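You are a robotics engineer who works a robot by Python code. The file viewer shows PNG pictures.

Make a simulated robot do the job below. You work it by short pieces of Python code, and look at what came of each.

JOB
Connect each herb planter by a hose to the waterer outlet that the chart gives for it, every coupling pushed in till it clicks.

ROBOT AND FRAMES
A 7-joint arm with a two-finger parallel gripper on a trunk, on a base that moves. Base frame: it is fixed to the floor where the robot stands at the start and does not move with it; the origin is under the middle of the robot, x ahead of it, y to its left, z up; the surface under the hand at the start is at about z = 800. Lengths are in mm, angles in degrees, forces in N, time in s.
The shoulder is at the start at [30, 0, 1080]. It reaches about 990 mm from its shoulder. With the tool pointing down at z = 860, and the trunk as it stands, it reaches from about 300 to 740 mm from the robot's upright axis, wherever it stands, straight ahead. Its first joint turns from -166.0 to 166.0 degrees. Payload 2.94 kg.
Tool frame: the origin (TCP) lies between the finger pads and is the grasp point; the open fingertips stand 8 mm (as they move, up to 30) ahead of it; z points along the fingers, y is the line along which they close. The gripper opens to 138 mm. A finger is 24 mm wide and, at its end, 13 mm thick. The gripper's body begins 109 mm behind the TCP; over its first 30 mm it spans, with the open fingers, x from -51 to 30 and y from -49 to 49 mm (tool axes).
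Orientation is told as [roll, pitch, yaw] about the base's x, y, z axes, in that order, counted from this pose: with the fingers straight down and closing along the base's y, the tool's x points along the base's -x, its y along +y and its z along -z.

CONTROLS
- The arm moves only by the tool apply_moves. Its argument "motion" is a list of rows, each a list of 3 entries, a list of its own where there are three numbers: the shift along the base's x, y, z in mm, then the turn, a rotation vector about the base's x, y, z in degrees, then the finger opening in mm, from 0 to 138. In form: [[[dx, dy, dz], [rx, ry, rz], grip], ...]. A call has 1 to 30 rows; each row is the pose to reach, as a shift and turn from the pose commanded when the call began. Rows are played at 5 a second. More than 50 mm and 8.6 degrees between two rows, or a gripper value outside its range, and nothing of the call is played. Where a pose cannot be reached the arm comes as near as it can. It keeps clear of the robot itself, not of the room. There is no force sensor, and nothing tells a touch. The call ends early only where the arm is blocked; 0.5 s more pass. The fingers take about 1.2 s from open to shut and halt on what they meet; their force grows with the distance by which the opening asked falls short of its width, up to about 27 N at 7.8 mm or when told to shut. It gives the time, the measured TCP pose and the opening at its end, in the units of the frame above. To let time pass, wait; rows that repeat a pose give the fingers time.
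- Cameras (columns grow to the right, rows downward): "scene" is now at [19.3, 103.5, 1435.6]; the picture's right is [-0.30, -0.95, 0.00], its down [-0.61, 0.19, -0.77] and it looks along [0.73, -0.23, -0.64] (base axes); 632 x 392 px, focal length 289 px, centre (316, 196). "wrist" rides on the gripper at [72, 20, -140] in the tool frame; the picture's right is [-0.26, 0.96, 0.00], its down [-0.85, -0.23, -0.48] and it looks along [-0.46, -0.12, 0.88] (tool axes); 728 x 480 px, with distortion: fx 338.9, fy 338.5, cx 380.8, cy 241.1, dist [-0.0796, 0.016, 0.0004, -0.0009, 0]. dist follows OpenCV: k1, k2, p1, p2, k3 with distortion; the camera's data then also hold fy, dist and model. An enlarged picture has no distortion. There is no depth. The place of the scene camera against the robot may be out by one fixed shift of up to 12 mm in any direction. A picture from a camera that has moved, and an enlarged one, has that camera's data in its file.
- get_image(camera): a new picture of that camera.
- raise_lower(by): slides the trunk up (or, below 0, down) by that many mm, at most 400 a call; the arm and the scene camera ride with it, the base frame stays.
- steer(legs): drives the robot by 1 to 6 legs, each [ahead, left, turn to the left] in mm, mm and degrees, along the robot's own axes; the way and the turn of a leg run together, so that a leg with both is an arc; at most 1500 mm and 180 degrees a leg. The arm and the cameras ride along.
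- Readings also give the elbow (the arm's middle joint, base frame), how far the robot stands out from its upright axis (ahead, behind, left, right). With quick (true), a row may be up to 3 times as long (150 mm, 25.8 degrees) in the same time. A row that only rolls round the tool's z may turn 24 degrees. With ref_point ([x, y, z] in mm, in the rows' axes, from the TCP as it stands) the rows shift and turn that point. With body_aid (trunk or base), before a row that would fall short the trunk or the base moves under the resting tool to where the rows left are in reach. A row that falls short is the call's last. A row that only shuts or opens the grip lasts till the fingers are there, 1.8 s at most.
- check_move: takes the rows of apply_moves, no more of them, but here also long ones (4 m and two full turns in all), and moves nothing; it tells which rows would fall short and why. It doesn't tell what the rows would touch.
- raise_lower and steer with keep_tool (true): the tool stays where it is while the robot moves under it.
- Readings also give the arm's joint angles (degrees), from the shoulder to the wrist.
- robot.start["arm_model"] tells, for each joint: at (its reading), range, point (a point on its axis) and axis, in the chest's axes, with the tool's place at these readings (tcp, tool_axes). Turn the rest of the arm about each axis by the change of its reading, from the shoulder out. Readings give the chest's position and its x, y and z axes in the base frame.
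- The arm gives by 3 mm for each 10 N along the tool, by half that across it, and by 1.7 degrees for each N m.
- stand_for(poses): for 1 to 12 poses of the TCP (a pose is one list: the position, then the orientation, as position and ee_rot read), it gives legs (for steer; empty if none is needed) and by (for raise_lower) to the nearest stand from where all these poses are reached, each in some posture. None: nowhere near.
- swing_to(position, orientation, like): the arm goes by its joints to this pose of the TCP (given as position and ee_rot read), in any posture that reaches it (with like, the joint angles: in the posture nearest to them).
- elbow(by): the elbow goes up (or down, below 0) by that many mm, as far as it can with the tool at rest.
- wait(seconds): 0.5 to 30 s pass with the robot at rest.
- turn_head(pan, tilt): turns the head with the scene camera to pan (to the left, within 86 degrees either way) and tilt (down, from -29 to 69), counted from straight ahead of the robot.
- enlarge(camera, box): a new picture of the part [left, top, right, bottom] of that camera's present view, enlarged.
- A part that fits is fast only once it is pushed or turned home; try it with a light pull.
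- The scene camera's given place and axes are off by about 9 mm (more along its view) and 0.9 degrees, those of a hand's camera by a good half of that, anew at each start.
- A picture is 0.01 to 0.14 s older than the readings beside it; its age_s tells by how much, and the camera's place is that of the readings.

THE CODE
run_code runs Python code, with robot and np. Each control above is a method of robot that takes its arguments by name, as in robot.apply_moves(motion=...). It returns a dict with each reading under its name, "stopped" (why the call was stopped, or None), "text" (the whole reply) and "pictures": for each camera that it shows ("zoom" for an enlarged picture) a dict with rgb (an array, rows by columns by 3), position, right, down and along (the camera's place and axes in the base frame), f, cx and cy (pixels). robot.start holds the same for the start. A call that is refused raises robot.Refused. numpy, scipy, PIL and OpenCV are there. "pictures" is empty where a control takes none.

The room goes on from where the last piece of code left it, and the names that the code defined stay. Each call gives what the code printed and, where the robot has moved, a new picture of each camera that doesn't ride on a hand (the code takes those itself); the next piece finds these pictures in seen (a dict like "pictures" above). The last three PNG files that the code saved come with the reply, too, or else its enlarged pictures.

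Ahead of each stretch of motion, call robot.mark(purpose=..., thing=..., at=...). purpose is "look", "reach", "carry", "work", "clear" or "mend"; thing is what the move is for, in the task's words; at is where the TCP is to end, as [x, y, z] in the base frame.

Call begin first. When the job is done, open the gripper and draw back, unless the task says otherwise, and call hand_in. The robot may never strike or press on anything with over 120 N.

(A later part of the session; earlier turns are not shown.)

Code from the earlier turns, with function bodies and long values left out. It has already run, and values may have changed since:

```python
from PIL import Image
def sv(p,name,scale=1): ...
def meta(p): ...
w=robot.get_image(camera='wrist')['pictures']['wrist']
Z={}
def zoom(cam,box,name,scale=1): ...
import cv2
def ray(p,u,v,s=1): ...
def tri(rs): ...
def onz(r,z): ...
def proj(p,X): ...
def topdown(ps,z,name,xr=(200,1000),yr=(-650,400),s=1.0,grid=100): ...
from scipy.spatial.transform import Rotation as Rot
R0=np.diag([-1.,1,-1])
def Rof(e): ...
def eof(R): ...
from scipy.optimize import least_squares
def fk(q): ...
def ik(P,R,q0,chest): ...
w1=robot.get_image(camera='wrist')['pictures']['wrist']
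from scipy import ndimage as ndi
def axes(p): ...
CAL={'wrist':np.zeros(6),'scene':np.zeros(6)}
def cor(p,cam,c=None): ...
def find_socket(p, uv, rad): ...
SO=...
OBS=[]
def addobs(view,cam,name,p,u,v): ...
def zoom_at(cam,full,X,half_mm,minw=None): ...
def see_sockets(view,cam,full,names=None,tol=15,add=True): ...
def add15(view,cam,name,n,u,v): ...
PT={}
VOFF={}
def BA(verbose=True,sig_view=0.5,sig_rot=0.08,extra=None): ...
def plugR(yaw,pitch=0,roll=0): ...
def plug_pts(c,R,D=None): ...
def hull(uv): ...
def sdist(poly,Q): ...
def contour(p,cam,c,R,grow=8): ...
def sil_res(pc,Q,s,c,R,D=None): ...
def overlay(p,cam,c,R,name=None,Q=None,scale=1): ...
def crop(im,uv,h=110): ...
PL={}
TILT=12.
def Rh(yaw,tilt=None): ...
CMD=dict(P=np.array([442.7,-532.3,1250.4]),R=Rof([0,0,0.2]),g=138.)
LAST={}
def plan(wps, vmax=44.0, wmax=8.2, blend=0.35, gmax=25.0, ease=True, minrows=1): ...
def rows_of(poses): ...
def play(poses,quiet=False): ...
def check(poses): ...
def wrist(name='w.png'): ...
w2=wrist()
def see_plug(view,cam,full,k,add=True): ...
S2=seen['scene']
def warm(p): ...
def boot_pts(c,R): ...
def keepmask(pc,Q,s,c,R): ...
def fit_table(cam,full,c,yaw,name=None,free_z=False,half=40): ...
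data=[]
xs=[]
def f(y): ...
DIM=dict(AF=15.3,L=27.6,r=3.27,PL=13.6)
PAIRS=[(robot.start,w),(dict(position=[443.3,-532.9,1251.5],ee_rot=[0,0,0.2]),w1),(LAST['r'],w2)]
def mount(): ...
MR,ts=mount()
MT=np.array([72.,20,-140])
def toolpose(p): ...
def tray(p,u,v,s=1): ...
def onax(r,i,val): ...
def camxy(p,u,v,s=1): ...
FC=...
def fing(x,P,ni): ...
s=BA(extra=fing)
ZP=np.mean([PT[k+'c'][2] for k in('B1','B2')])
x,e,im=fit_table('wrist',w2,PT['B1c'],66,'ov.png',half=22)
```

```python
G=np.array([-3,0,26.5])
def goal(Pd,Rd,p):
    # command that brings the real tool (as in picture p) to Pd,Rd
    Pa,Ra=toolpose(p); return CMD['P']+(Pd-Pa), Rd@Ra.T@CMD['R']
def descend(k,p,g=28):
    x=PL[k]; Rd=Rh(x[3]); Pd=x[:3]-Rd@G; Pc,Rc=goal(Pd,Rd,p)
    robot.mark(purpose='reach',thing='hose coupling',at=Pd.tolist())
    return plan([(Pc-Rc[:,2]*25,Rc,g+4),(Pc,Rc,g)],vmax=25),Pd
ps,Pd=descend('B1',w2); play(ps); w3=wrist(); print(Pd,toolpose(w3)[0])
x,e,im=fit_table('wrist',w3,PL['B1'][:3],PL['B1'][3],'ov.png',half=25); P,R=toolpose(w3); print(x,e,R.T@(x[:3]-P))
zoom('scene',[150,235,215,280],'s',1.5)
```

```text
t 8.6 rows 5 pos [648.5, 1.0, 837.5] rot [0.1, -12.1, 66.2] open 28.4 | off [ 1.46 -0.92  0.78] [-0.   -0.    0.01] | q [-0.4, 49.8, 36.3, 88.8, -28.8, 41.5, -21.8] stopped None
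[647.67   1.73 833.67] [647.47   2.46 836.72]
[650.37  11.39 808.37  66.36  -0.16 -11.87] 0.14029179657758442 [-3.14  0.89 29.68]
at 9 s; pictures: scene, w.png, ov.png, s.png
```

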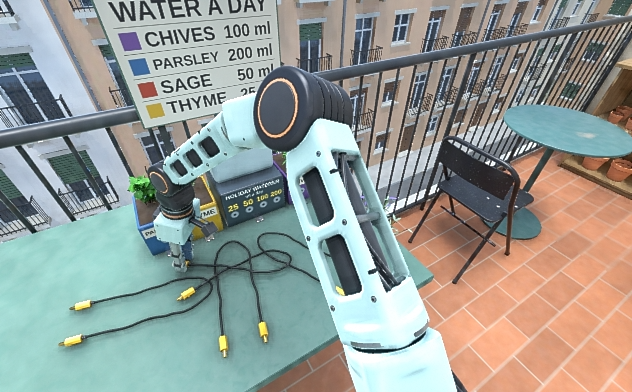

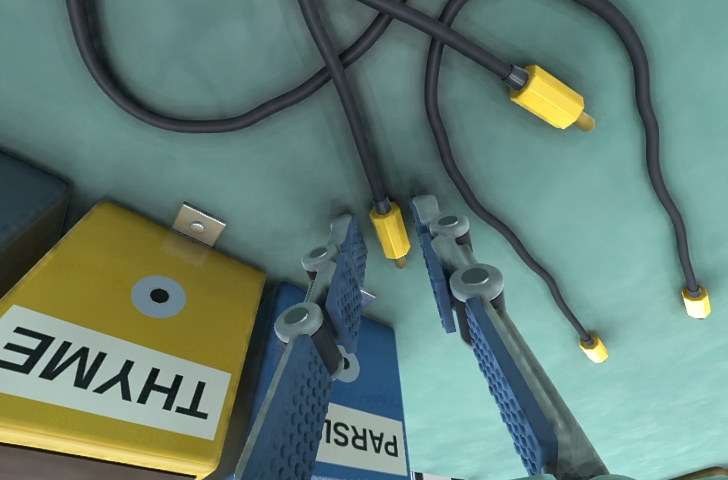

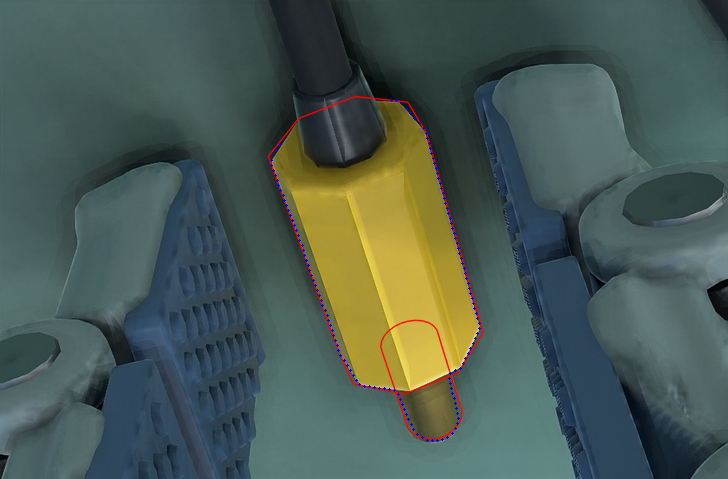

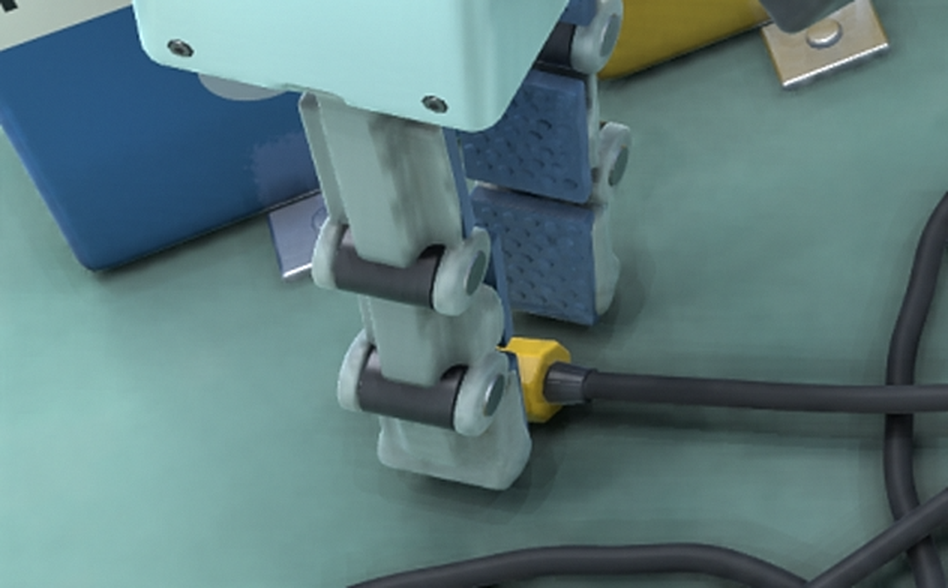

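```python
PAIRS.append((LAST['r'],w3))
print(see_sockets('v3','wrist',w3))
for k in ['B1','B2','A1','A2']:
    PL[k][:3]=PT[k+'c']; x,e,im=see_plug('v3','wrist',w3,k); print('w',k,x,round(e,2))
s=BA(extra=fing,sig_view=1.0,sig_rot=0.1)
P,R=toolpose(w3)
def realP(p,view): return toolpose(p)[0]+axes(p)@VOFF[(view,'wrist')][:3]
print(realP(w2,'v2'),realP(w3,'v3'), R.T@(PT['B1c']-realP(w3,'v3')))
p=zoom('wrist',[325,180,445,280],'w3_f',1.5)
print(mount()[1])
```

```text
{'thyme': array([1.8, 0.5])}
w B1 [650.42  11.42 808.37  66.31  -0.2  -11.48] 0.14
w B2 [555.29  -1.44 808.24 114.71   1.98 -11.29] 0.15
w A1 [597.17 228.27 807.94  91.43  -1.32 -19.93] 0.13
w A2 [513.04 226.2  807.94  92.39  -0.97 -21.12] 0.2
wrist [-4.72 -6.42  3.88  0.19  0.22  0.28] sd [0.51 0.5  0.76 0.13 0.12 0.14]
scene [ -4.86   4.66 -10.3   -0.5    0.85   0.11] sd [2.01 3.03 1.49 0.2  0.16 0.14]
100 [ 775.85 -228.23  845.82] [1.35 0.94 1.25]
200 [ 785.65 -272.28  845.8 ] [1.37 0.94 1.24]
25 [ 756.43 -140.54  845.82] [1.21 0.92 1.23]
50 [ 766.02 -184.44  845.79] [1.3  0.93 1.25]
A1c [596.98 226.18 808.37] [1.08 1.26 1.31]
A2c [513.14 224.02 808.36] [1.05 1.2  1.3 ]
B1c [650.29  10.4  808.54] [0.94 0.98 1.3 ]
B2c [555.32  -2.67 808.55] [0.83 0.86 1.2 ]
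C1boot [431.91 -72.93 808.42] [0.87 0.92 1.49]
C1tip [381.7  -74.51 808.96] [0.85 0.97 1.54]
C2boot [ 435.12 -157.65  809.04] [0.89 0.85 1.54]
C2tip [ 384.95 -158.5   808.98] [0.87 0.9  1.6 ]
chives [ 804.52 -357.5   845.81] [1.52 0.99 1.25]
parsley [715.23  45.02 845.81] [1.32 1.07 1.25]
sage [ 826.84 -457.93  845.86] [1.74 1.09 1.26]
sc_chi [ 795.41 -359.79  804.3 ] [2.2  1.18 2.03]
sc_sage [ 816.8  -459.82  805.08] [2.67 1.51 2.29]
sc_thyme [728.09 -57.42 804.55] [1.26 0.96 1.54]
sc_wat [ 761.85 -208.75  804.  ] [1.73 0.97 1.77]
thyme [737.48 -55.39 845.74] [1.15 0.95 1.22]
res rms 0.12357205666377322 max 0.6410722135609603 C1boot
('v0', 'scene') [ 0.09  0.11 -0.06  0.    0.   -0.01]
('v0', 'wrist') [ 0.17  0.49  0.08 -0.08  0.05 -0.02]
('v1', 'scene') [-0.15 -0.05 -0.02 -0.01  0.01  0.01]
('v1', 'wrist') [-0.32  0.08  0.25  0.06 -0.04  0.12]
('v2', 'wrist') [ 1.02  0.3   0.17  0.    0.07 -0.05]
('v3', 'wrist') [-0.39 -0.46 -0.28  0.   -0.04 -0.  ]
[649.64  -1.46 904.61] [647.44   1.81 836.62] [-2.88  0.8  29.35]
[[  71.7    19.86 -140.23]
 [  72.53   20.95 -138.6 ]
 [  72.98   20.06 -139.28]
 [  71.51   21.37 -138.94]]
at 9 s; pictures: w3_f.png
```

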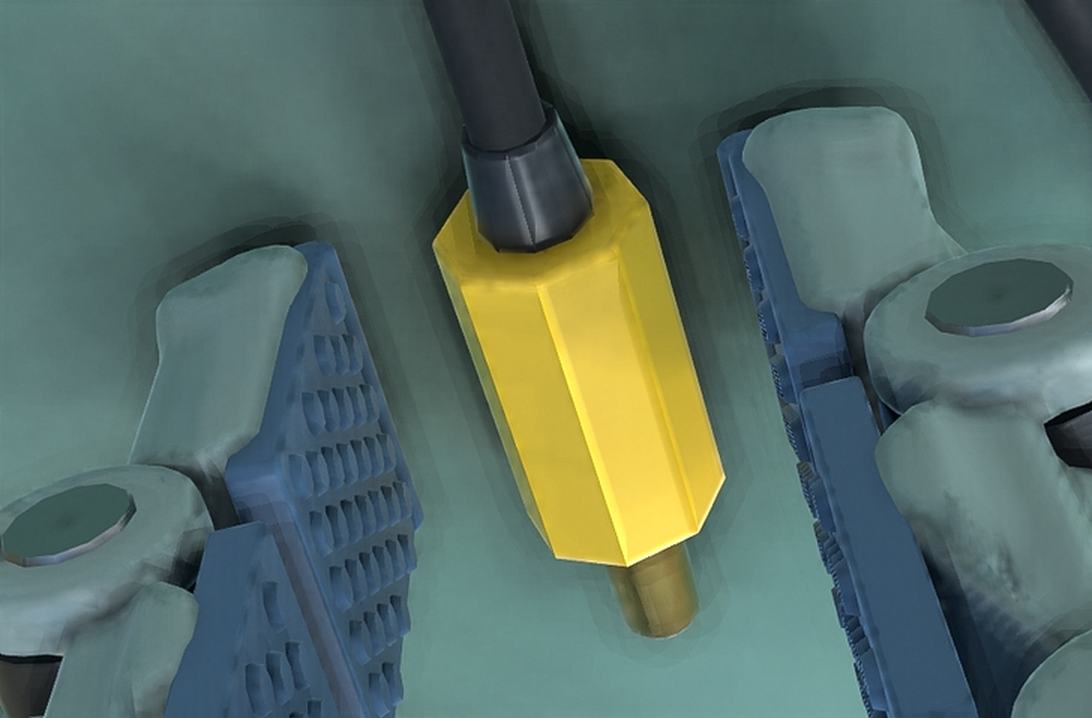

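```python
r1=ray(cor(Z['w3_f'],'wrist',CAL['wrist']+VOFF[('v3','wrist')]),327,242,1.5); r2=ray(cor(Z['s'],'scene'),590,324,1.5)
X,e=tri([r1,r2]); print(X,e,R.T@(X-realP(w3,'v3')))
for u,v in [(327,242),(720,140),(424,522)]: print([onax(tray(Z['w3_f'],u,v,1.5),2,z) for z in (27,30,33)])
print(LAST['r']['text'])
w3b=wrist(None); print(toolpose(w3b)[0],toolpose(w3)[0],CMD['P'])
```

```text
[658.02  -9.9  807.46] [0.3455264945606801, 0.3455264945605851] [ 12.48 -14.43  27.11]
[array([ 12.86, -14.23,  27.  ]), array([ 11.66, -14.8 ,  30.  ]), array([ 10.46, -15.37,  33.  ])]
[array([12.91, 14.86, 27.  ]), array([11.72, 14.83, 30.  ]), array([10.52, 14.8 , 33.  ])]
[array([-11.4 , -14.08,  27.  ]), array([-13.05, -14.65,  30.  ]), array([-14.7 , -15.22,  33.  ])]
time_s: 8.6
position: [648.5, 1.0, 837.5]
ee_rot: [0.1, -12.1, 66.2]
opening: 28.4
joint angles: [-0.4, 49.8, 36.3, 88.8, -28.8, 41.5, -21.8]
elbow: [416.8, -259.0, 1290.5]
joints allow a turn about the tool's z of: [250.0, -170.0]
trunk travel left (down, up): [-300.0, 154.0]
robot x, y, heading: [89.2, -282.9, 0.3]
stands out: [603.0, 283.0, 311.0, 283.0]
chest position: [91.1, -283.4, 1080.1]
chest axes: [[1.0, 0.0033, 0.0001], [-0.0033, 1.0, 0.0], [-0.0001, 0.0, 1.0]]
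head pan, tilt: [-17.6, 39.8]
[647.47   2.46 836.72] [647.47   2.46 836.72] [647.04   1.92 836.72]
at 9 s; pictures: none, as the robot has not moved
```

```python
Pc=CMD['P']+np.array([0,0,-3.2])+0.8*CMD['R'][:,1]
play([(Pc,CMD['R'],24),(Pc,CMD['R'],0)])
w4=wrist(); print(toolpose(w4)[0]); zoom('wrist',[325,180,445,280],'w4_f',1.5); zoom('scene',[150,235,215,280],'s',1.5)
```

```text
t 9.6 rows 2 pos [647.5, -0.2, 833.5] rot [0.1, -12.2, 66.2] open 15.9 | off [ 1.19 -2.44 -0.02] [ 0.09 -0.05  0.01] | q [-0.4, 50.0, 36.0, 89.2, -28.9, 41.0, -21.7] stopped None
[646.23   0.76 832.03]
at 10 s; pictures: scene, w.png, w4_f.png, s.png
```

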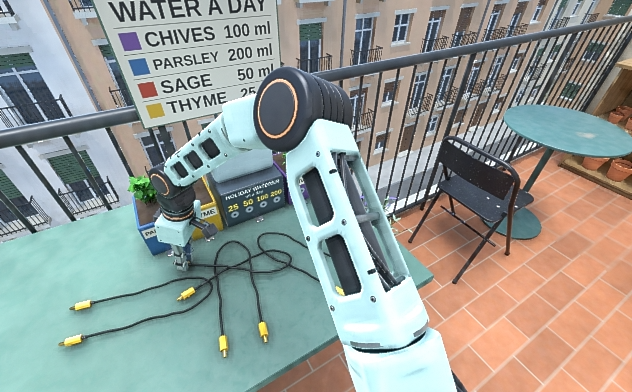

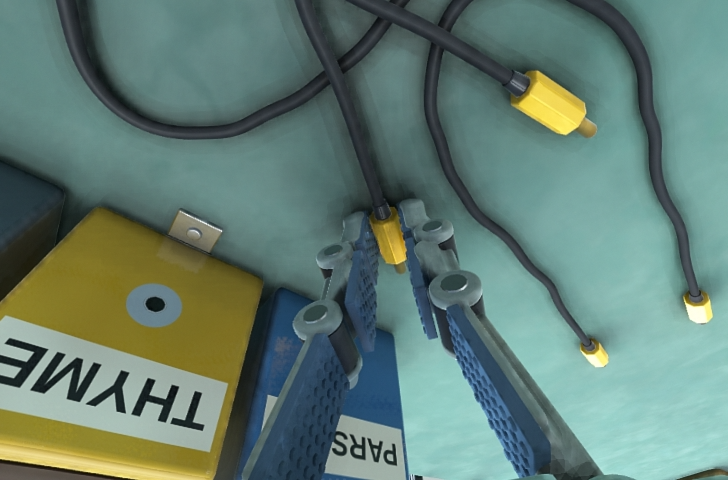

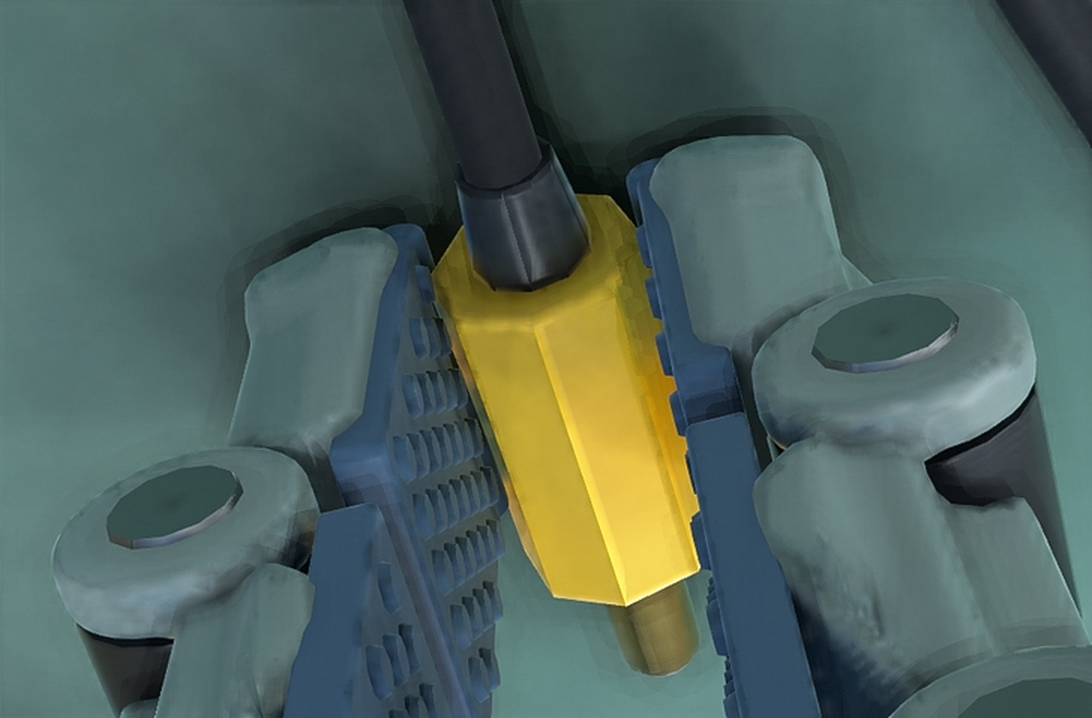

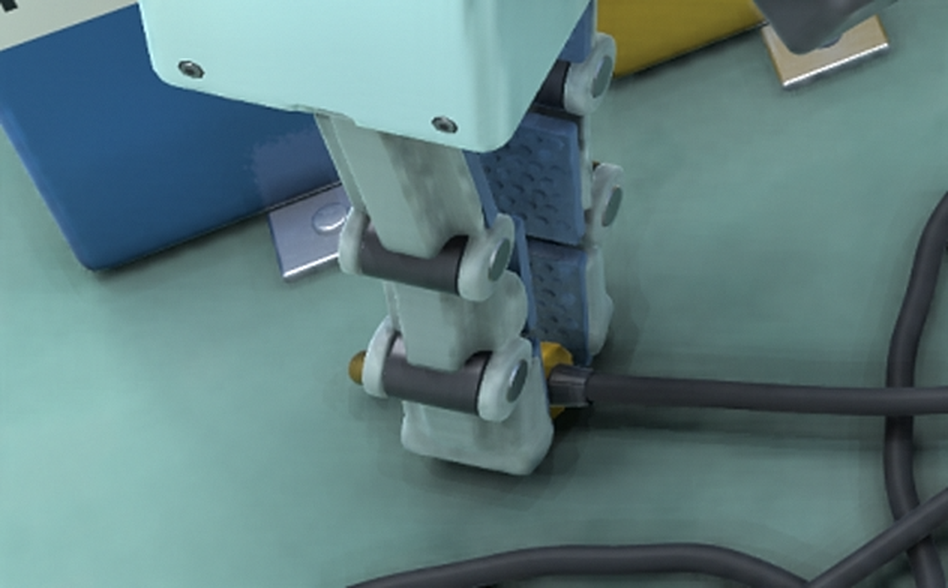

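```python
def row_frame():
    P=np.array(list(SO.values())); c=P.mean(0); t=np.linalg.svd(P[:,:2]-c[:2])[2][0]; t=t*np.sign(t[1])
    return np.array([t[1],-t[0],0]),np.array([t[0],t[1],0])
NV,TV=row_frame(); YAW=np.degrees(np.arctan2(NV[1],NV[0])); print(YAW,[round(float(SO[k]@NV),1) for k in SO])
UP=np.array([0,0,1.]); BOX=[325,180,445,280]
def toolcam(p):
    # picture with its camera given in the tool frame
    q=dict(p); q['position']=MT.copy(); q['right'],q['down'],q['along']=MR.T; return q
def plug_in_tool(y): return y[:3], R0.T@Rot.from_euler('y',TILT,degrees=True).as_matrix()@plugR(*y[3:])
def fit_held(p,y0,sig,name='ov.png',ontable=None):
    q=toolcam(p); pc=cor(q,'wrist'); c,R=plug_in_tool(y0); Q0,s=contour(q,'wrist',c,R)
    im=ndi.gaussian_filter(np.asarray(p['rgb']).astype(float),(1,1,0))
    blue=(im[...,2]>1.17*im[...,1])&(im[...,2]>1.35*im[...,0])&(im[...,2]>45); db=ndi.distance_transform_edt(~blue)
    Q0=Q0[db[Q0[:,1].astype(int),Q0[:,0].astype(int)]/s>0.8]
    y=y0.copy()
    for it in range(2):
        Q=Q0[keepmask(pc,Q0,s,*plug_in_tool(y))]
        def f(y):
            r=[sil_res(pc,Q,s,*plug_in_tool(y))/0.3,(y-y0)/sig]
            if ontable is not None: r.append([((ontable[0]+ontable[1]@y[:3])[2]-ZP)/0.1])
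            return np.concatenate(r)
        best=min((least_squares(f,y+np.r_[0,0,0,0,0,d],loss='cauchy',f_scale=1.0) for d in (-12,0,12)),key=lambda r:r.cost); y=best.x
    overlay(q,'wrist',*plug_in_tool(y),name,Q,scale=1.5)
    return y,float(np.median(np.abs(best.fun[:len(Q)]))*0.3)
ZP=808.4
yh,e=fit_held(Z['w4_f'],np.r_[G,0,0,-12],np.array([5,2,5,3,1,20]),ontable=toolpose(w4)); print(yh,e)
TIP=DIM['L']/2+DIM['PL']
def insert_pose(sock,yh,gap):
    # tool pose with the pin on the socket's axis, its tip gap mm before the face
    Rd=Rh(YAW-yh[3],TILT-yh[4]); c,Rp=plug_in_tool(yh)
    return SO[sock]-gap*NV-Rd@(c+Rp[:,0]*TIP),Rd
Pd,Rd=insert_pose('200',yh,10); print(Pd,Rd@plug_in_tool(yh)[1][:,0],NV)
P0=CMD['P']
ps=plan([(P0+[0,0,75]-10*NV,CMD['R'],0),(Pd-40*NV+40*UP+20*TV,Rd,0),(Pd-18*NV+3*UP,Rd,0),(Pd,Rd,0)],vmax=32,blend=0.45); print(len(ps)); check(ps)
```

```text
12.512784316612711 [708.0, 708.0, 708.0, 707.9, 708.0, 708.0, 708.0, 708.0]
[ -5.18   0.21  27.89   0.01   0.79 -14.01] 0.14786383913589518
[ 738.93 -282.86  872.16] [0.98 0.22 0.  ] [0.98 0.22 0.  ]
15
every row is in reach
at 10 s; pictures: scene, ov.png
```

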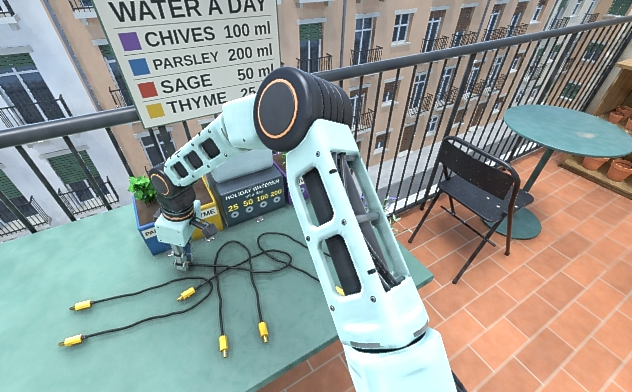

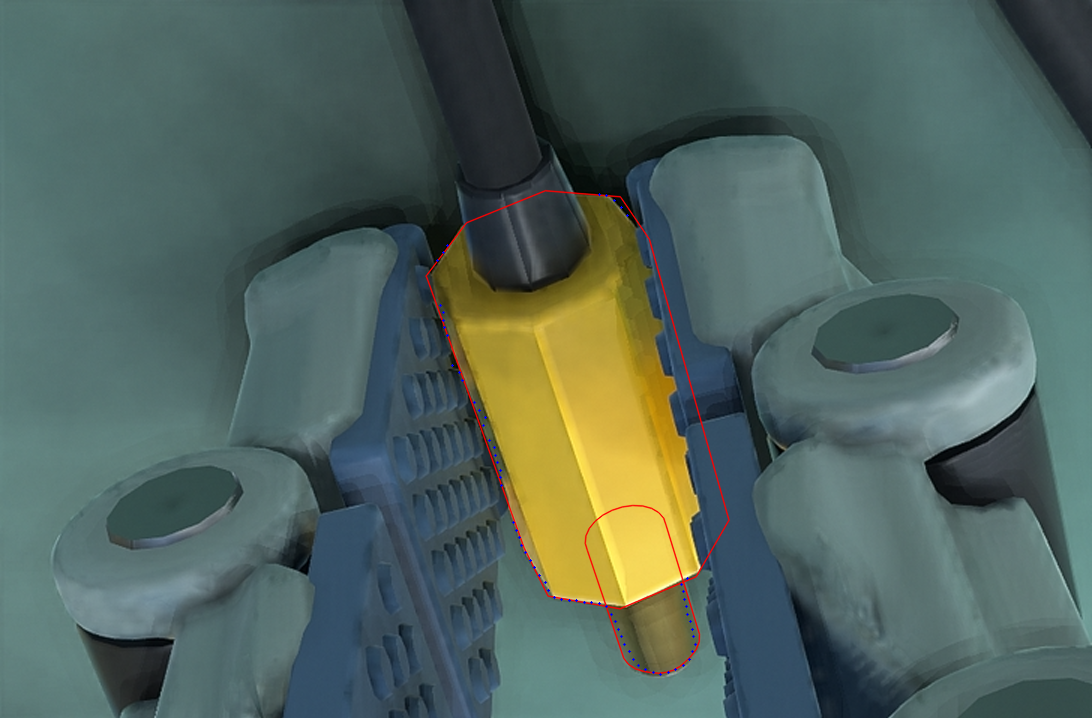

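```python
data=[];xs=[]
for view,full,k in [('v2',w2,'B1'),('v2',w2,'B2'),('v3',w3,'B2')]:
    x,e,im=see_plug(view,'wrist',full,k,add=False) if view=='v2' and False else (None,None,None)
# reuse the stored close pictures
for n,view,k in [('w2_f','v2','B1'),('w2_B2','v2','B2'),('w3_f','v3','B1')]:
    p=Z[n]; pc=cor(p,'wrist',CAL['wrist']+VOFF[(view,'wrist')]); x=PL[k].copy(); x[:3]=PT[k+'c']
    Q,s=contour(p,'wrist',x[:3],plugR(x[3])); Q=Q[keepmask(pc,Q,s,x[:3],plugR(x[3]))]; data.append((pc,Q,s)); xs.append(x)
def f(y):
    D=dict(AF=y[0],L=y[1],r=y[2],PL=y[3]); X=y[4:].reshape(-1,6)
    return np.concatenate([np.r_[sil_res(pc,Q,s,x[:3],plugR(*x[3:]),D),x[4]/3,(x[2]-808.4)*3] for (pc,Q,s),x in zip(data,X)])
s=least_squares(f,np.r_[15,27,3.1,14,np.concatenate(xs)],loss='soft_l1',f_scale=0.2); print(s.x[:4],np.std(s.fun)); print(s.x[4:].reshape(-1,6))
DIM=dict(zip(['AF','L','r','PL'],s.x[:4])); TIP=DIM['L']/2+DIM['PL']
def fit_held(p,y0,sig,name='ov.png',ontable=None):
    q=toolcam(p); pc=cor(q,'wrist'); c,R=plug_in_tool(y0); Q0,s=contour(q,'wrist',c,R)
    im=ndi.gaussian_filter(np.asarray(p['rgb']).astype(float),(1,1,0))
    blue=(im[...,2]>1.17*im[...,1])&(im[...,2]>1.35*im[...,0])&(im[...,2]>45); db=ndi.distance_transform_edt(~blue)
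    Q0=Q0[db[Q0[:,1].astype(int),Q0[:,0].astype(int)]/s>0.8]
    y=y0.copy()
    for it in range(2):
        Q=Q0[keepmask(pc,Q0,s,*plug_in_tool(y))]
        def f(y):
            e=sil_res(pc,Q,s,*plug_in_tool(y))/0.3
            r=[0.6*np.sign(e)*np.sqrt(np.log1p(e*e)),(y-y0)/sig]
            if ontable is not None: r.append([((ontable[0]+ontable[1]@y[:3])[2]-ZP)/0.5])
            return np.concatenate(r)
        best=min((least_squares(f,y+np.r_[0,0,0,0,0,d]) for d in (-12,0,12)),key=lambda r:r.cost); y=best.x
    overlay(q,'wrist',*plug_in_tool(y),name,Q,scale=1.5)
    return y,float(np.median(np.abs(sil_res(pc,Q,s,*plug_in_tool(y)))))
yh,e=fit_held(Z['w4_f'],np.r_[G,0,0,-12],np.array([5,2,5,3,1,20]),ontable=toolpose(w4)); print(yh,e)
print(see_sockets('v4','wrist',w4,add=False))
x,e,_=fit_table('wrist',w4,PT['B2c'],114.7,half=22); print(x,PT['B2c'])
x,e,_=fit_table('wrist',w4,PT['A2c'],92,half=22); print(x,PT['A2c'])
```

```text
[15.01 27.76  3.12 14.18] 0.07754076971492677
[[650.21  10.46 808.41  66.17  -1.06 -19.21]
 [555.28  -2.67 808.4  114.69   0.46 -16.45]
 [650.29  10.48 808.39  66.26  -0.67 -15.9 ]]
[ -3.75   0.5   25.2   -0.26  -0.77 -14.6 ] 0.13841272379696845
{'thyme': array([-0.4, -0.8])}
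[555.56  -3.49 808.55 114.64   0.26 -14.79] [555.32  -2.67 808.55]
[513.82 222.02 808.36  92.65  -1.43 -21.45] [513.14 224.02 808.36]
at 10 s; pictures: ov.png
```

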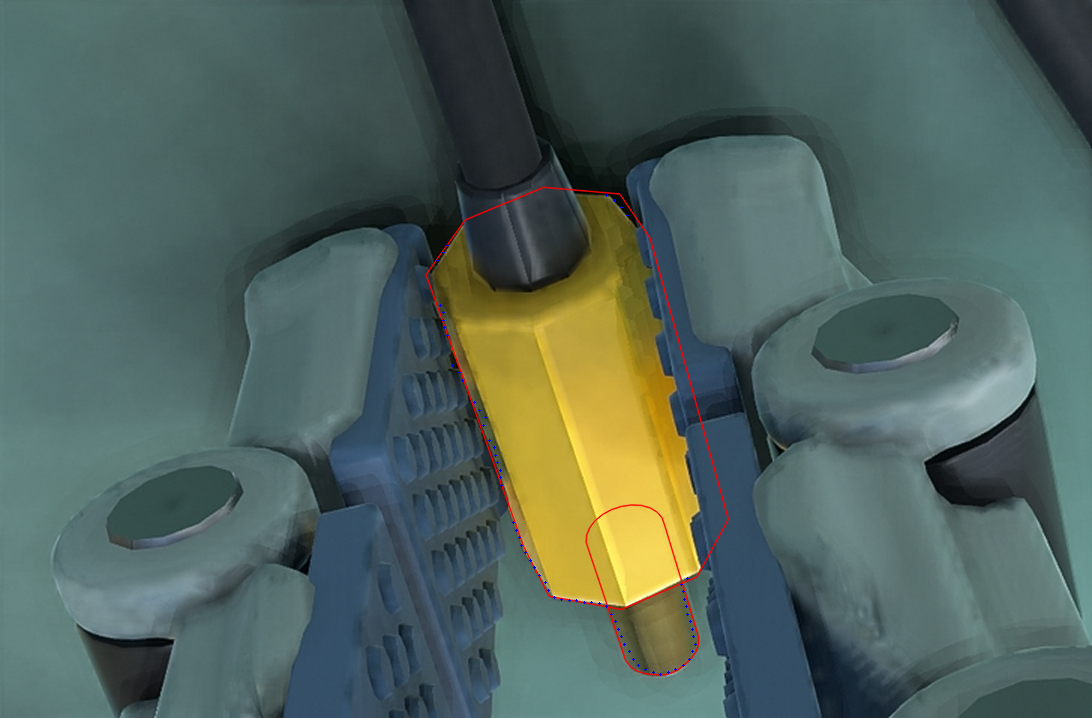

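```python
DIM=dict(AF=14.9,L=28.,r=3.05,PL=14.); TIP=28.
yh,e=fit_held(Z['w4_f'],np.r_[G,0,0,-12],np.array([5,2,5,3,0.5,20]),ontable=toolpose(w4),name=None); print(yh,e)
Pd,Rd=insert_pose('200',yh,10); P0=CMD['P']
ps=plan([(P0+[0,0,75]-10*NV,CMD['R'],0),(Pd-40*NV+40*UP+20*TV,Rd,0),(Pd-18*NV+3*UP,Rd,0),(Pd,Rd,0)],vmax=30,blend=0.45)
robot.mark(purpose='carry',thing='hose coupling to outlet 200',at=Pd.tolist())
play(ps); w5=wrist(); print(Pd,toolpose(w5)[0]); zoom('wrist',[325,190,460,310],'w5_f',1.5)
```

```text
[ -3.7    0.48  25.23  -0.16  -0.24 -15.42] 0.12404717452690947
t 13.2 rows 16 pos [741.1, -284.4, 868.4] rot [0.0, -12.6, 12.8] open 15.9 | off [ 1.19 -1.45 -1.27] [ 0.08 -0.35  0.12] | q [16.3, 44.1, 22.0, 86.2, -18.6, 40.9, -1.4] stopped None
[ 739.91 -282.95  869.67] [ 740.58 -285.24  867.33]
at 13 s; pictures: scene, w.png, w5_f.png
```

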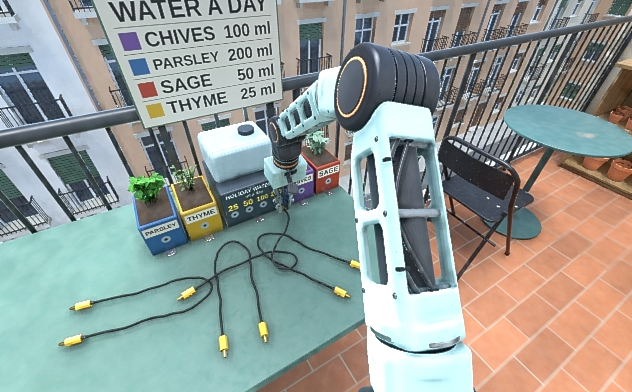

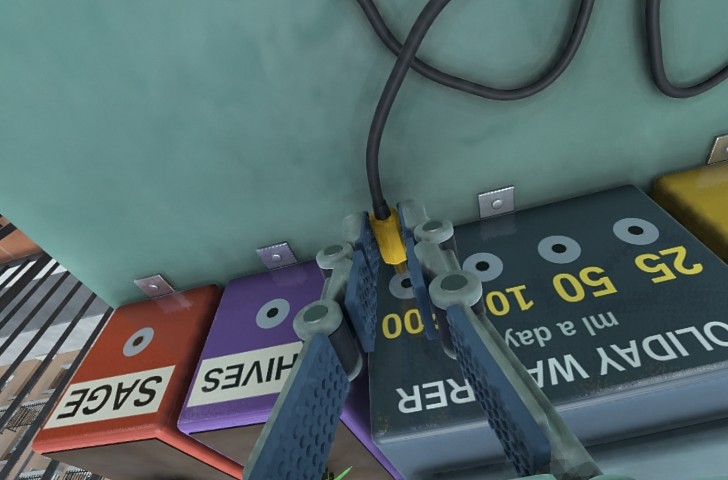

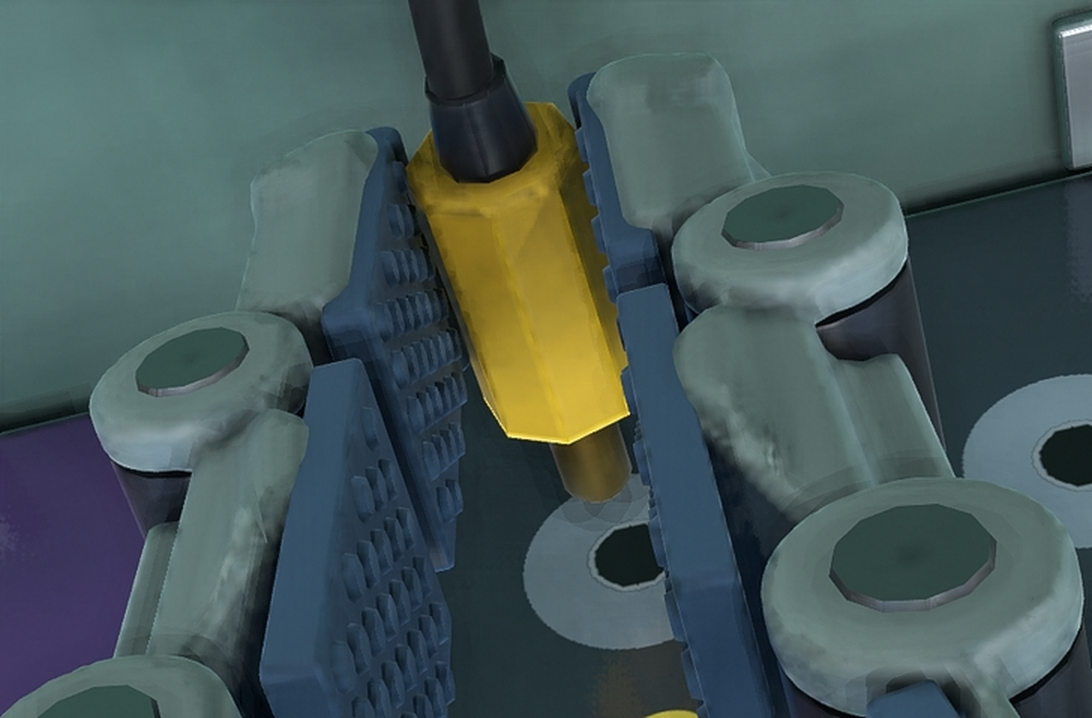

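```python
PAIRS.append((LAST['r'],w5))
print(see_sockets('v5','wrist',w5,names=['25','50','100','chives','sage']))
addobs('v5','wrist','200',Z['w5_f'],634/1.5,555/1.5)
s=BA(extra=fing,sig_view=0.8,sig_rot=0.1); NV,TV=row_frame(); YAW=np.degrees(np.arctan2(NV[1],NV[0])); print(YAW,[round(float(SO[k]@NV),1) for k in SO])
y2,e=fit_held(Z['w5_f'],yh,np.array([1,1,0.5,2,0.5,10]),name=None); print(yh,y2,e)
def realpose(p,view):
    o=VOFF.get((view,'wrist'),np.zeros(6)); A=axes(p)@Rot.from_rotvec(np.radians(o[3:])).as_matrix(); R=A@MR.T
    return np.array(p['position'])+axes(p)@o[:3]-R@MT,R
def pin_err(sock,yh,P,R):
    c,Rp=plug_in_tool(yh); tip=P+R@(c+Rp[:,0]*TIP); d=tip-SO[sock]; a=R@Rp[:,0]
    return np.array([d@NV,d@TV,d[2]]),np.degrees([a@TV,a[2]])
print(pin_err('200',y2,*realpose(w5,'v5')))
def show_axis(p,sock,yh,P,R,name='ov.png'):
    q=toolcam(p); pc=cor(q,'wrist'); c,Rp=plug_in_tool(yh); im=overlay(q,'wrist',c,Rp,scale=1.5)
    an=np.linspace(0,2*np.pi,40)
    for rr in (4,12):
        X=SO[sock]+rr*(np.outer(np.cos(an),TV)+np.outer(np.sin(an),UP)); cv2.polylines(im,[(proj(pc,(X-P)@R)*1.5*16).astype(np.int32)],True,(0,255,0),1,cv2.LINE_AA,4)
    a=proj(pc,np.array([c+Rp[:,0]*TIP,c+Rp[:,0]*(TIP+20)]))*1.5; cv2.line(im,tuple(a[0].astype(int).tolist()),tuple(a[1].astype(int).tolist()),(255,0,0),1)
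    Image.fromarray(im).save(name)
show_axis(Z['w5_f'],'200',y2,*realpose(w5,'v5'))
```

```text
{'25': array([-2. , -0.8]), '50': array([-1.8, -0.7]), '100': array([-1.6, -0.7]), 'chives': array([-0.8, -0.7]), 'sage': array([-0.2, -0.7])}
wrist [-4.62 -6.43  3.79  0.2   0.19  0.34] sd [0.46 0.47 0.73 0.11 0.1  0.11]
scene [ -5.18   4.24 -10.45  -0.54   0.89   0.13] sd [1.76 2.87 1.29 0.18 0.13 0.13]
100 [ 776.15 -228.79  845.15] [0.94 0.7  0.99]
200 [ 785.82 -272.75  845.21] [0.98 0.7  0.99]
25 [ 756.63 -140.99  845.24] [0.83 0.71 0.93]
50 [ 766.38 -184.9   845.16] [0.9  0.71 0.98]
A1c [597.29 226.12 808.02] [0.95 1.06 1.13]
A2c [513.42 224.04 808.06] [0.93 1.02 1.12]
B1c [650.37  10.17 808.23] [0.79 0.78 1.15]
B2c [555.37  -2.83 808.34] [0.69 0.69 1.05]
C1boot [431.94 -73.02 808.08] [0.71 0.76 1.3 ]
C1tip [381.7  -74.56 808.65] [0.69 0.81 1.35]
C2boot [ 435.05 -157.79  808.74] [0.71 0.71 1.35]
C2tip [ 384.86 -158.6   808.73] [0.69 0.75 1.42]
chives [ 804.66 -358.12  845.24] [1.08 0.74 0.99]
parsley [715.67  44.81 845.2 ] [1.09 0.83 1.  ]
sage [ 826.98 -458.6   845.22] [1.22 0.83 0.99]
sc_chi [ 795.58 -360.41  803.61] [1.88 0.98 1.85]
sc_sage [ 816.98 -460.59  804.32] [2.28 1.31 2.12]
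sc_thyme [728.27 -57.73 804.02] [1.05 0.74 1.36]
sc_wat [ 762.07 -209.21  803.37] [1.48 0.76 1.59]
thyme [737.79 -55.68 845.16] [0.88 0.72 0.97]
res rms 0.12169516335413613 max 0.64197155220333 C1boot
('v0', 'wrist') [ 0.11  0.36  0.18 -0.08  0.05 -0.03]
('v1', 'scene') [-0.05 -0.04 -0.02 -0.01  0.02  0.01]
('v1', 'wrist') [-0.46 -0.    0.06  0.07 -0.07  0.1 ]
('v2', 'wrist') [ 0.74  0.11  0.36  0.01  0.07 -0.05]
('v3', 'wrist') [-0.61 -0.7  -0.07  0.01 -0.03  0.  ]
('v5', 'wrist') [ 0.52  0.33 -0.5  -0.02  0.02  0.05]
12.469412331226792 [708.5, 708.4, 708.3, 708.4, 708.4, 708.4, 708.4, 708.5]
[ -3.7    0.48  25.23  -0.16  -0.24 -15.42] [ -3.95   0.6   25.34  -0.35  -0.44 -10.82] 0.13249284819700502
(array([-9.39, -1.29, -1.04]), array([0.01, 0.13]))
at 13 s; pictures: ov.png
```

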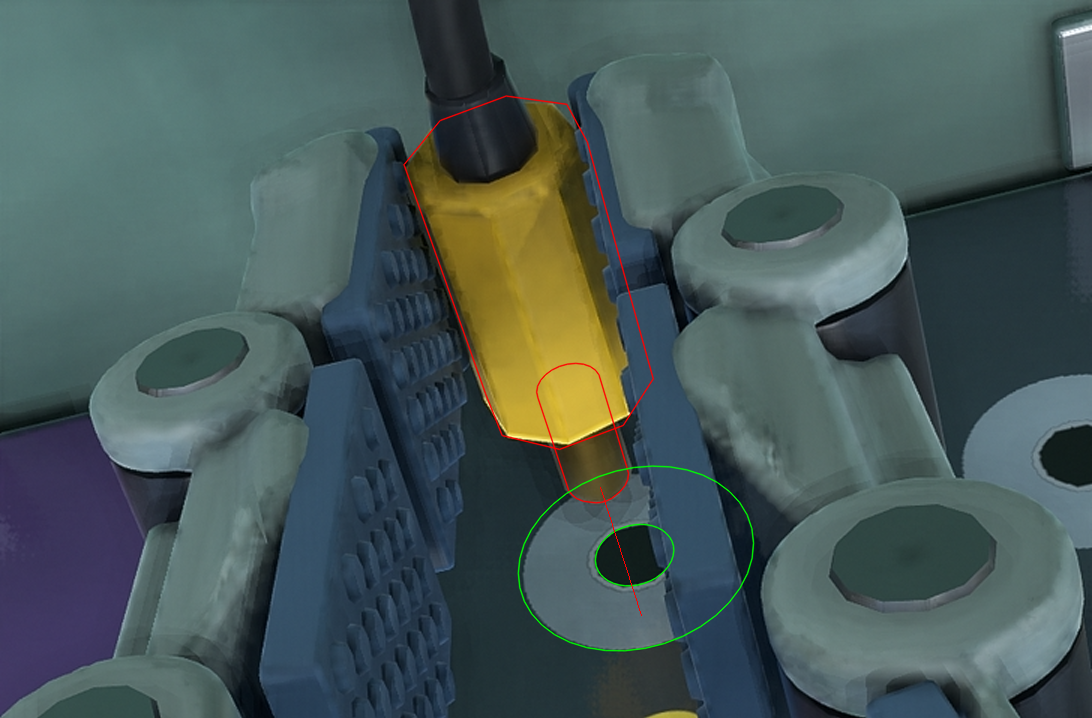

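```python
yh=np.r_[y2[:5],-15]
e,_=pin_err('200',yh,*realpose(w5,'v5')); base=CMD['P']-e[1]*TV-e[2]*UP-e[0]*NV   # command with the tip at the face
robot.mark(purpose='work',thing='hose coupling into outlet 200',at=(base+14*NV).tolist())
R=CMD['R']; play([(base-5*NV,R,0),(base-1*NV,R,0),(base+2*NV,R,0),(base+5*NV,R,0)])
def view_pose(p,names=None,verbose=False):
    # refine this wrist view's pose on the known sockets
    n0=len(OBS); got=see_sockets('tmp','wrist',p,names=names,tol=6); ob=OBS[n0:]; del OBS[n0:]
    def f(o):
        c=CAL['wrist']+o; r=[]
        for b in ob:
            Xc=Rot.from_rotvec(np.radians(c[3:])).inv().apply(b['A'].T@(SO[b['name']]-b['pos'])-c[:3]); r.append((Xc[:2]-b['xy']*Xc[2])/0.15)
        return np.concatenate(r+[o/([0.7]*3+[0.07]*3)])
    o=least_squares(f,np.zeros(6),loss='soft_l1',f_scale=2).x; VOFF[('tmp','wrist')]=o
    if verbose: print('sockets seen',list(got),'view offset',o)
    return realpose(p,'tmp')
def status(sock,yh,fit=True):
    p=wrist(); P,R=view_pose(p,[k for k in SO if k!=sock],True); z=zoom('wrist',[325,190,460,310],'held',1.5)
    print('pin (depth, left, up), lean:',*pin_err(sock,yh,P,R)); show_axis(z,sock,yh,P,R); return p,P,R,z
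p,P,R,z=status('200',yh)
```

```text
t 14.6 rows 4 pos [751.8, -280.6, 870.9] rot [-0.1, -12.2, 12.7] open 15.9 | off [-1.88 -2.02  0.19] [-0.1   0.01  0.  ] | q [15.2, 45.8, 21.8, 82.5, -18.6, 43.2, -1.3] stopped None
sockets seen ['25', '50', '100', 'chives', 'sage'] view offset [-0.58 -0.76 -0.07  0.01 -0.03 -0.06]
pin (depth, left, up), lean: [3.3  0.01 0.39] [-0.06 -0.24]
at 15 s; pictures: scene, w.png, held.png, ov.png
```

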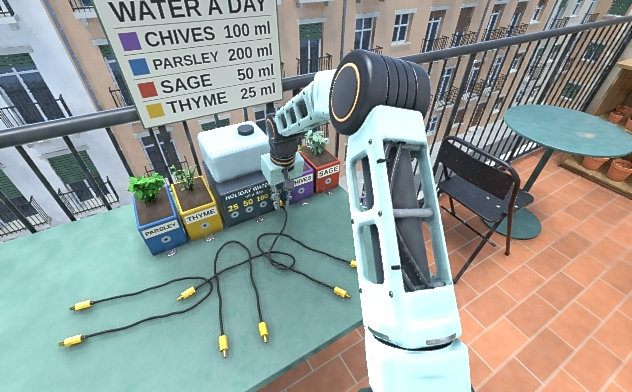

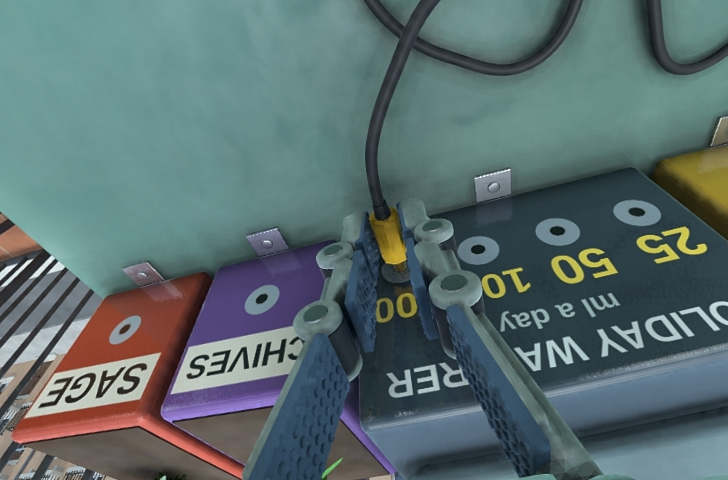

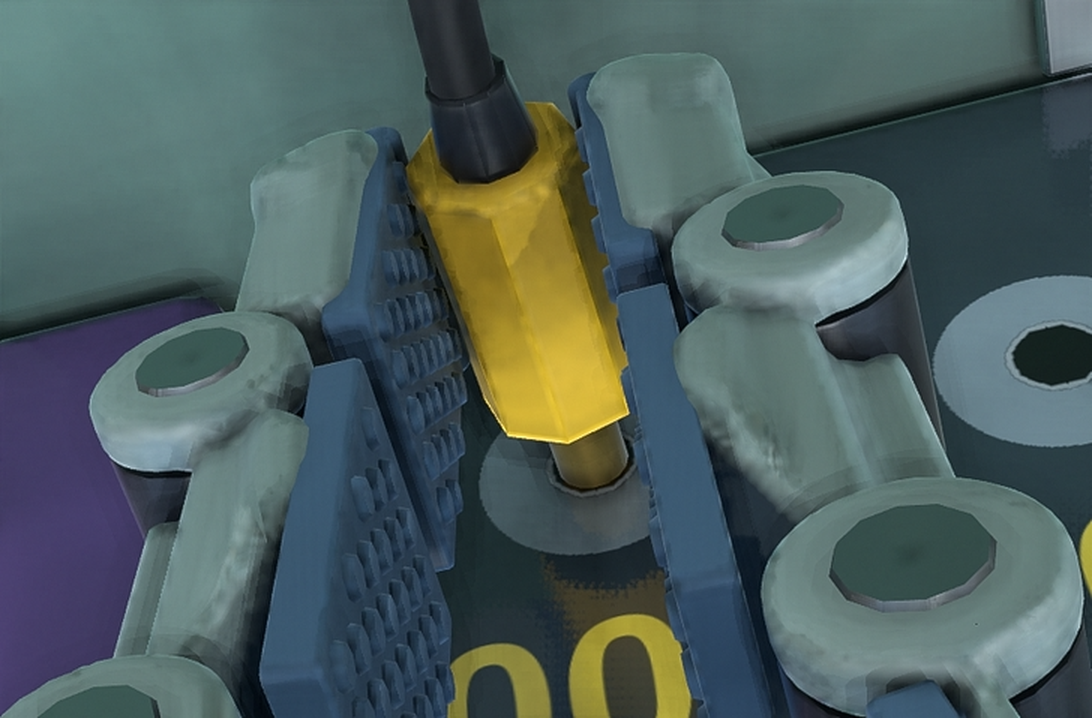

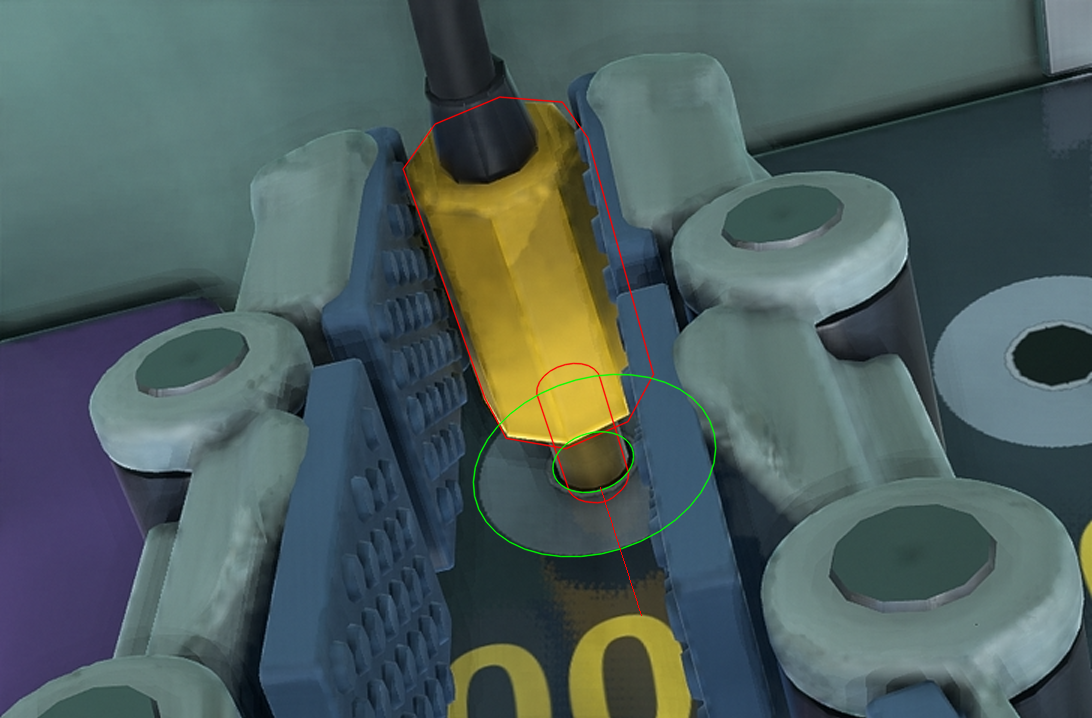

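```python
b=CMD['P'].copy(); R=CMD['R']
play([(b+d*NV,R,0) for d in (4,8,11.5,14)])
p,P,R_,z=status('200',yh); y3,e=fit_held(z,yh,np.array([5,1,0.3,3,0.5,10]),name=None); print(y3,e,pin_err('200',y3,P,R_))
```

```text
t 15.8 rows 4 pos [764.2, -278.6, 870.2] rot [0.0, -11.6, 12.7] open 15.9 | off [-3.15 -3.04 -0.51] [-0.14  0.62  0.02] | q [14.2, 47.7, 21.6, 78.7, -18.6, 45.6, -1.5] stopped None
sockets seen ['25', '50', '100', 'chives', 'sage'] view offset [-0.94  1.57 -0.16 -0.04 -0.04  0.03]
pin (depth, left, up), lean: [13.26  0.09  0.29] [-0.07 -0.75]
[-4.25  0.48 25.34 -1.31 -0.36 -8.68] 1.2953484995276636 (array([13.55, -0.5 ,  0.38]), array([-1.03, -0.68]))
at 16 s; pictures: scene, w.png, held.png, ov.png
```

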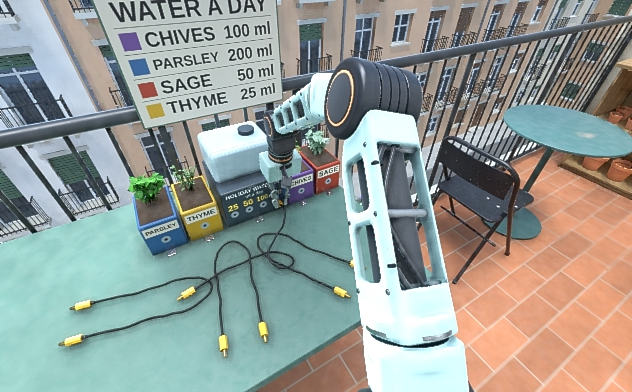

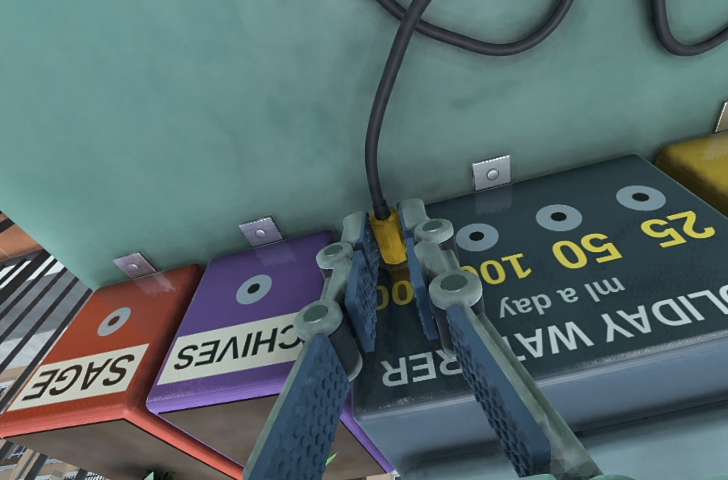

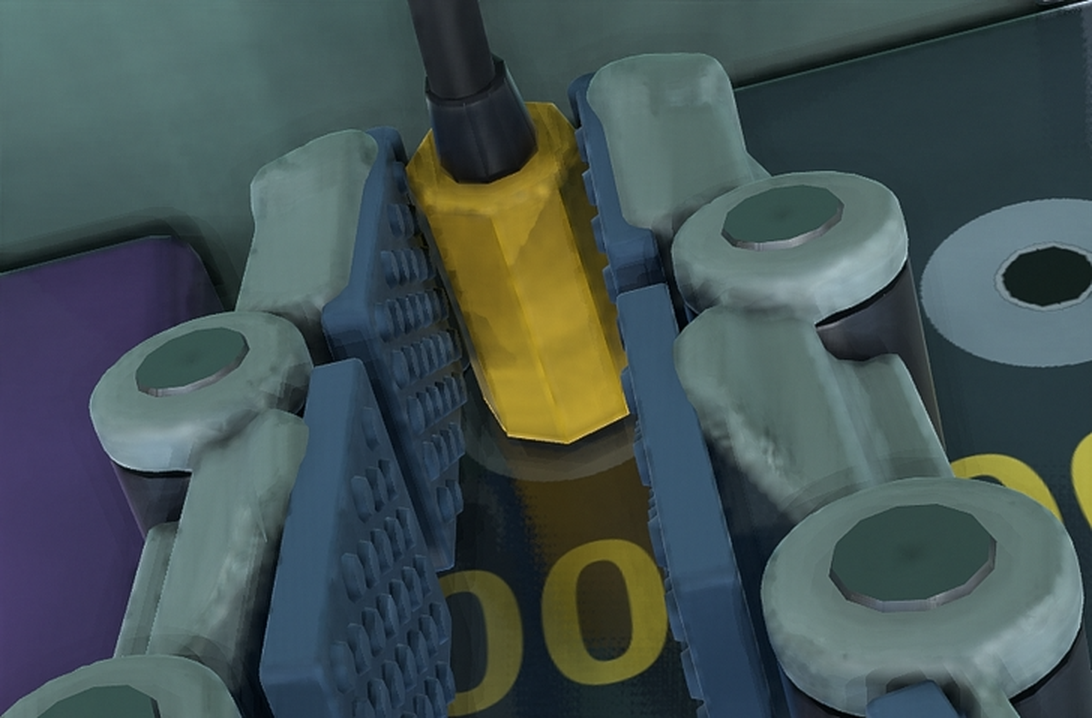

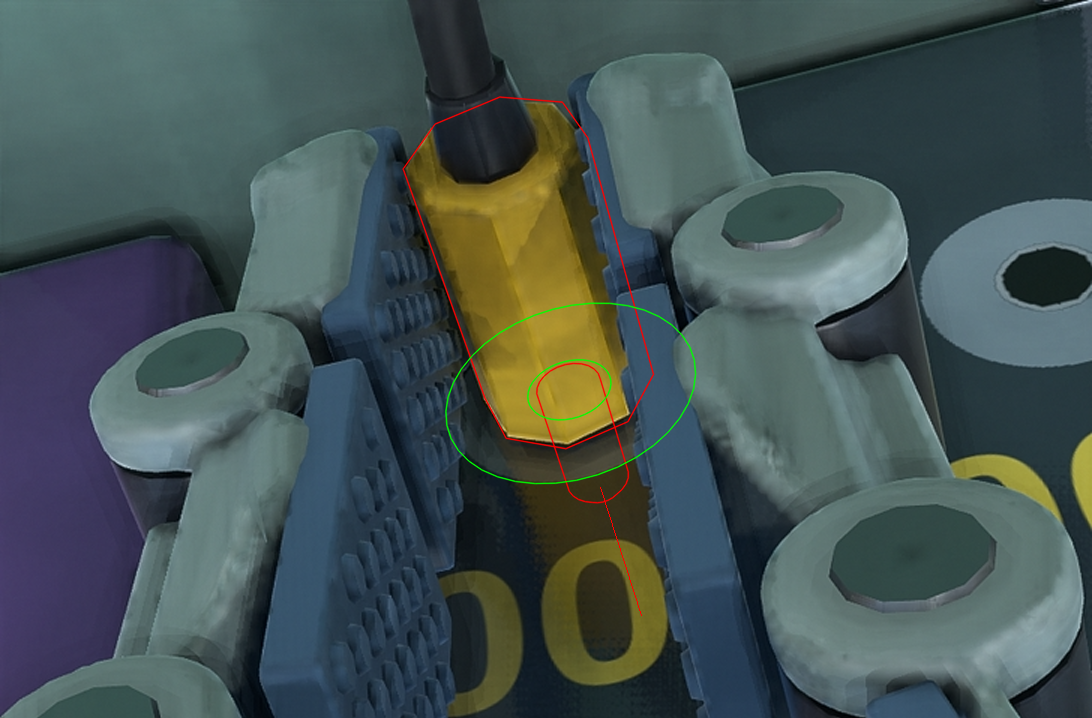

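```python
b=CMD['P'].copy(); R=CMD['R']
play([(b+d*NV,R,0) for d in (-4,-6.5)])
p,P,R_,z=status('200',yh)
```

```text
t 16.4 rows 2 pos [764.1, -278.6, 869.9] rot [-0.1, -12.2, 12.7] open 15.9 | off [ 3.1  -1.64 -0.81] [-0.1   0.01  0.  ] | q [14.5, 47.0, 21.7, 79.9, -18.6, 44.3, -1.5] stopped None
sockets seen ['25', '50', '100', 'chives', 'sage'] view offset [ 0.32 -0.96 -1.46  0.02  0.   -0.04]
pin (depth, left, up), lean: [13.51  0.05  0.35] [-0.06 -0.16]
at 16 s; pictures: scene, w.png, held.png, ov.png
```

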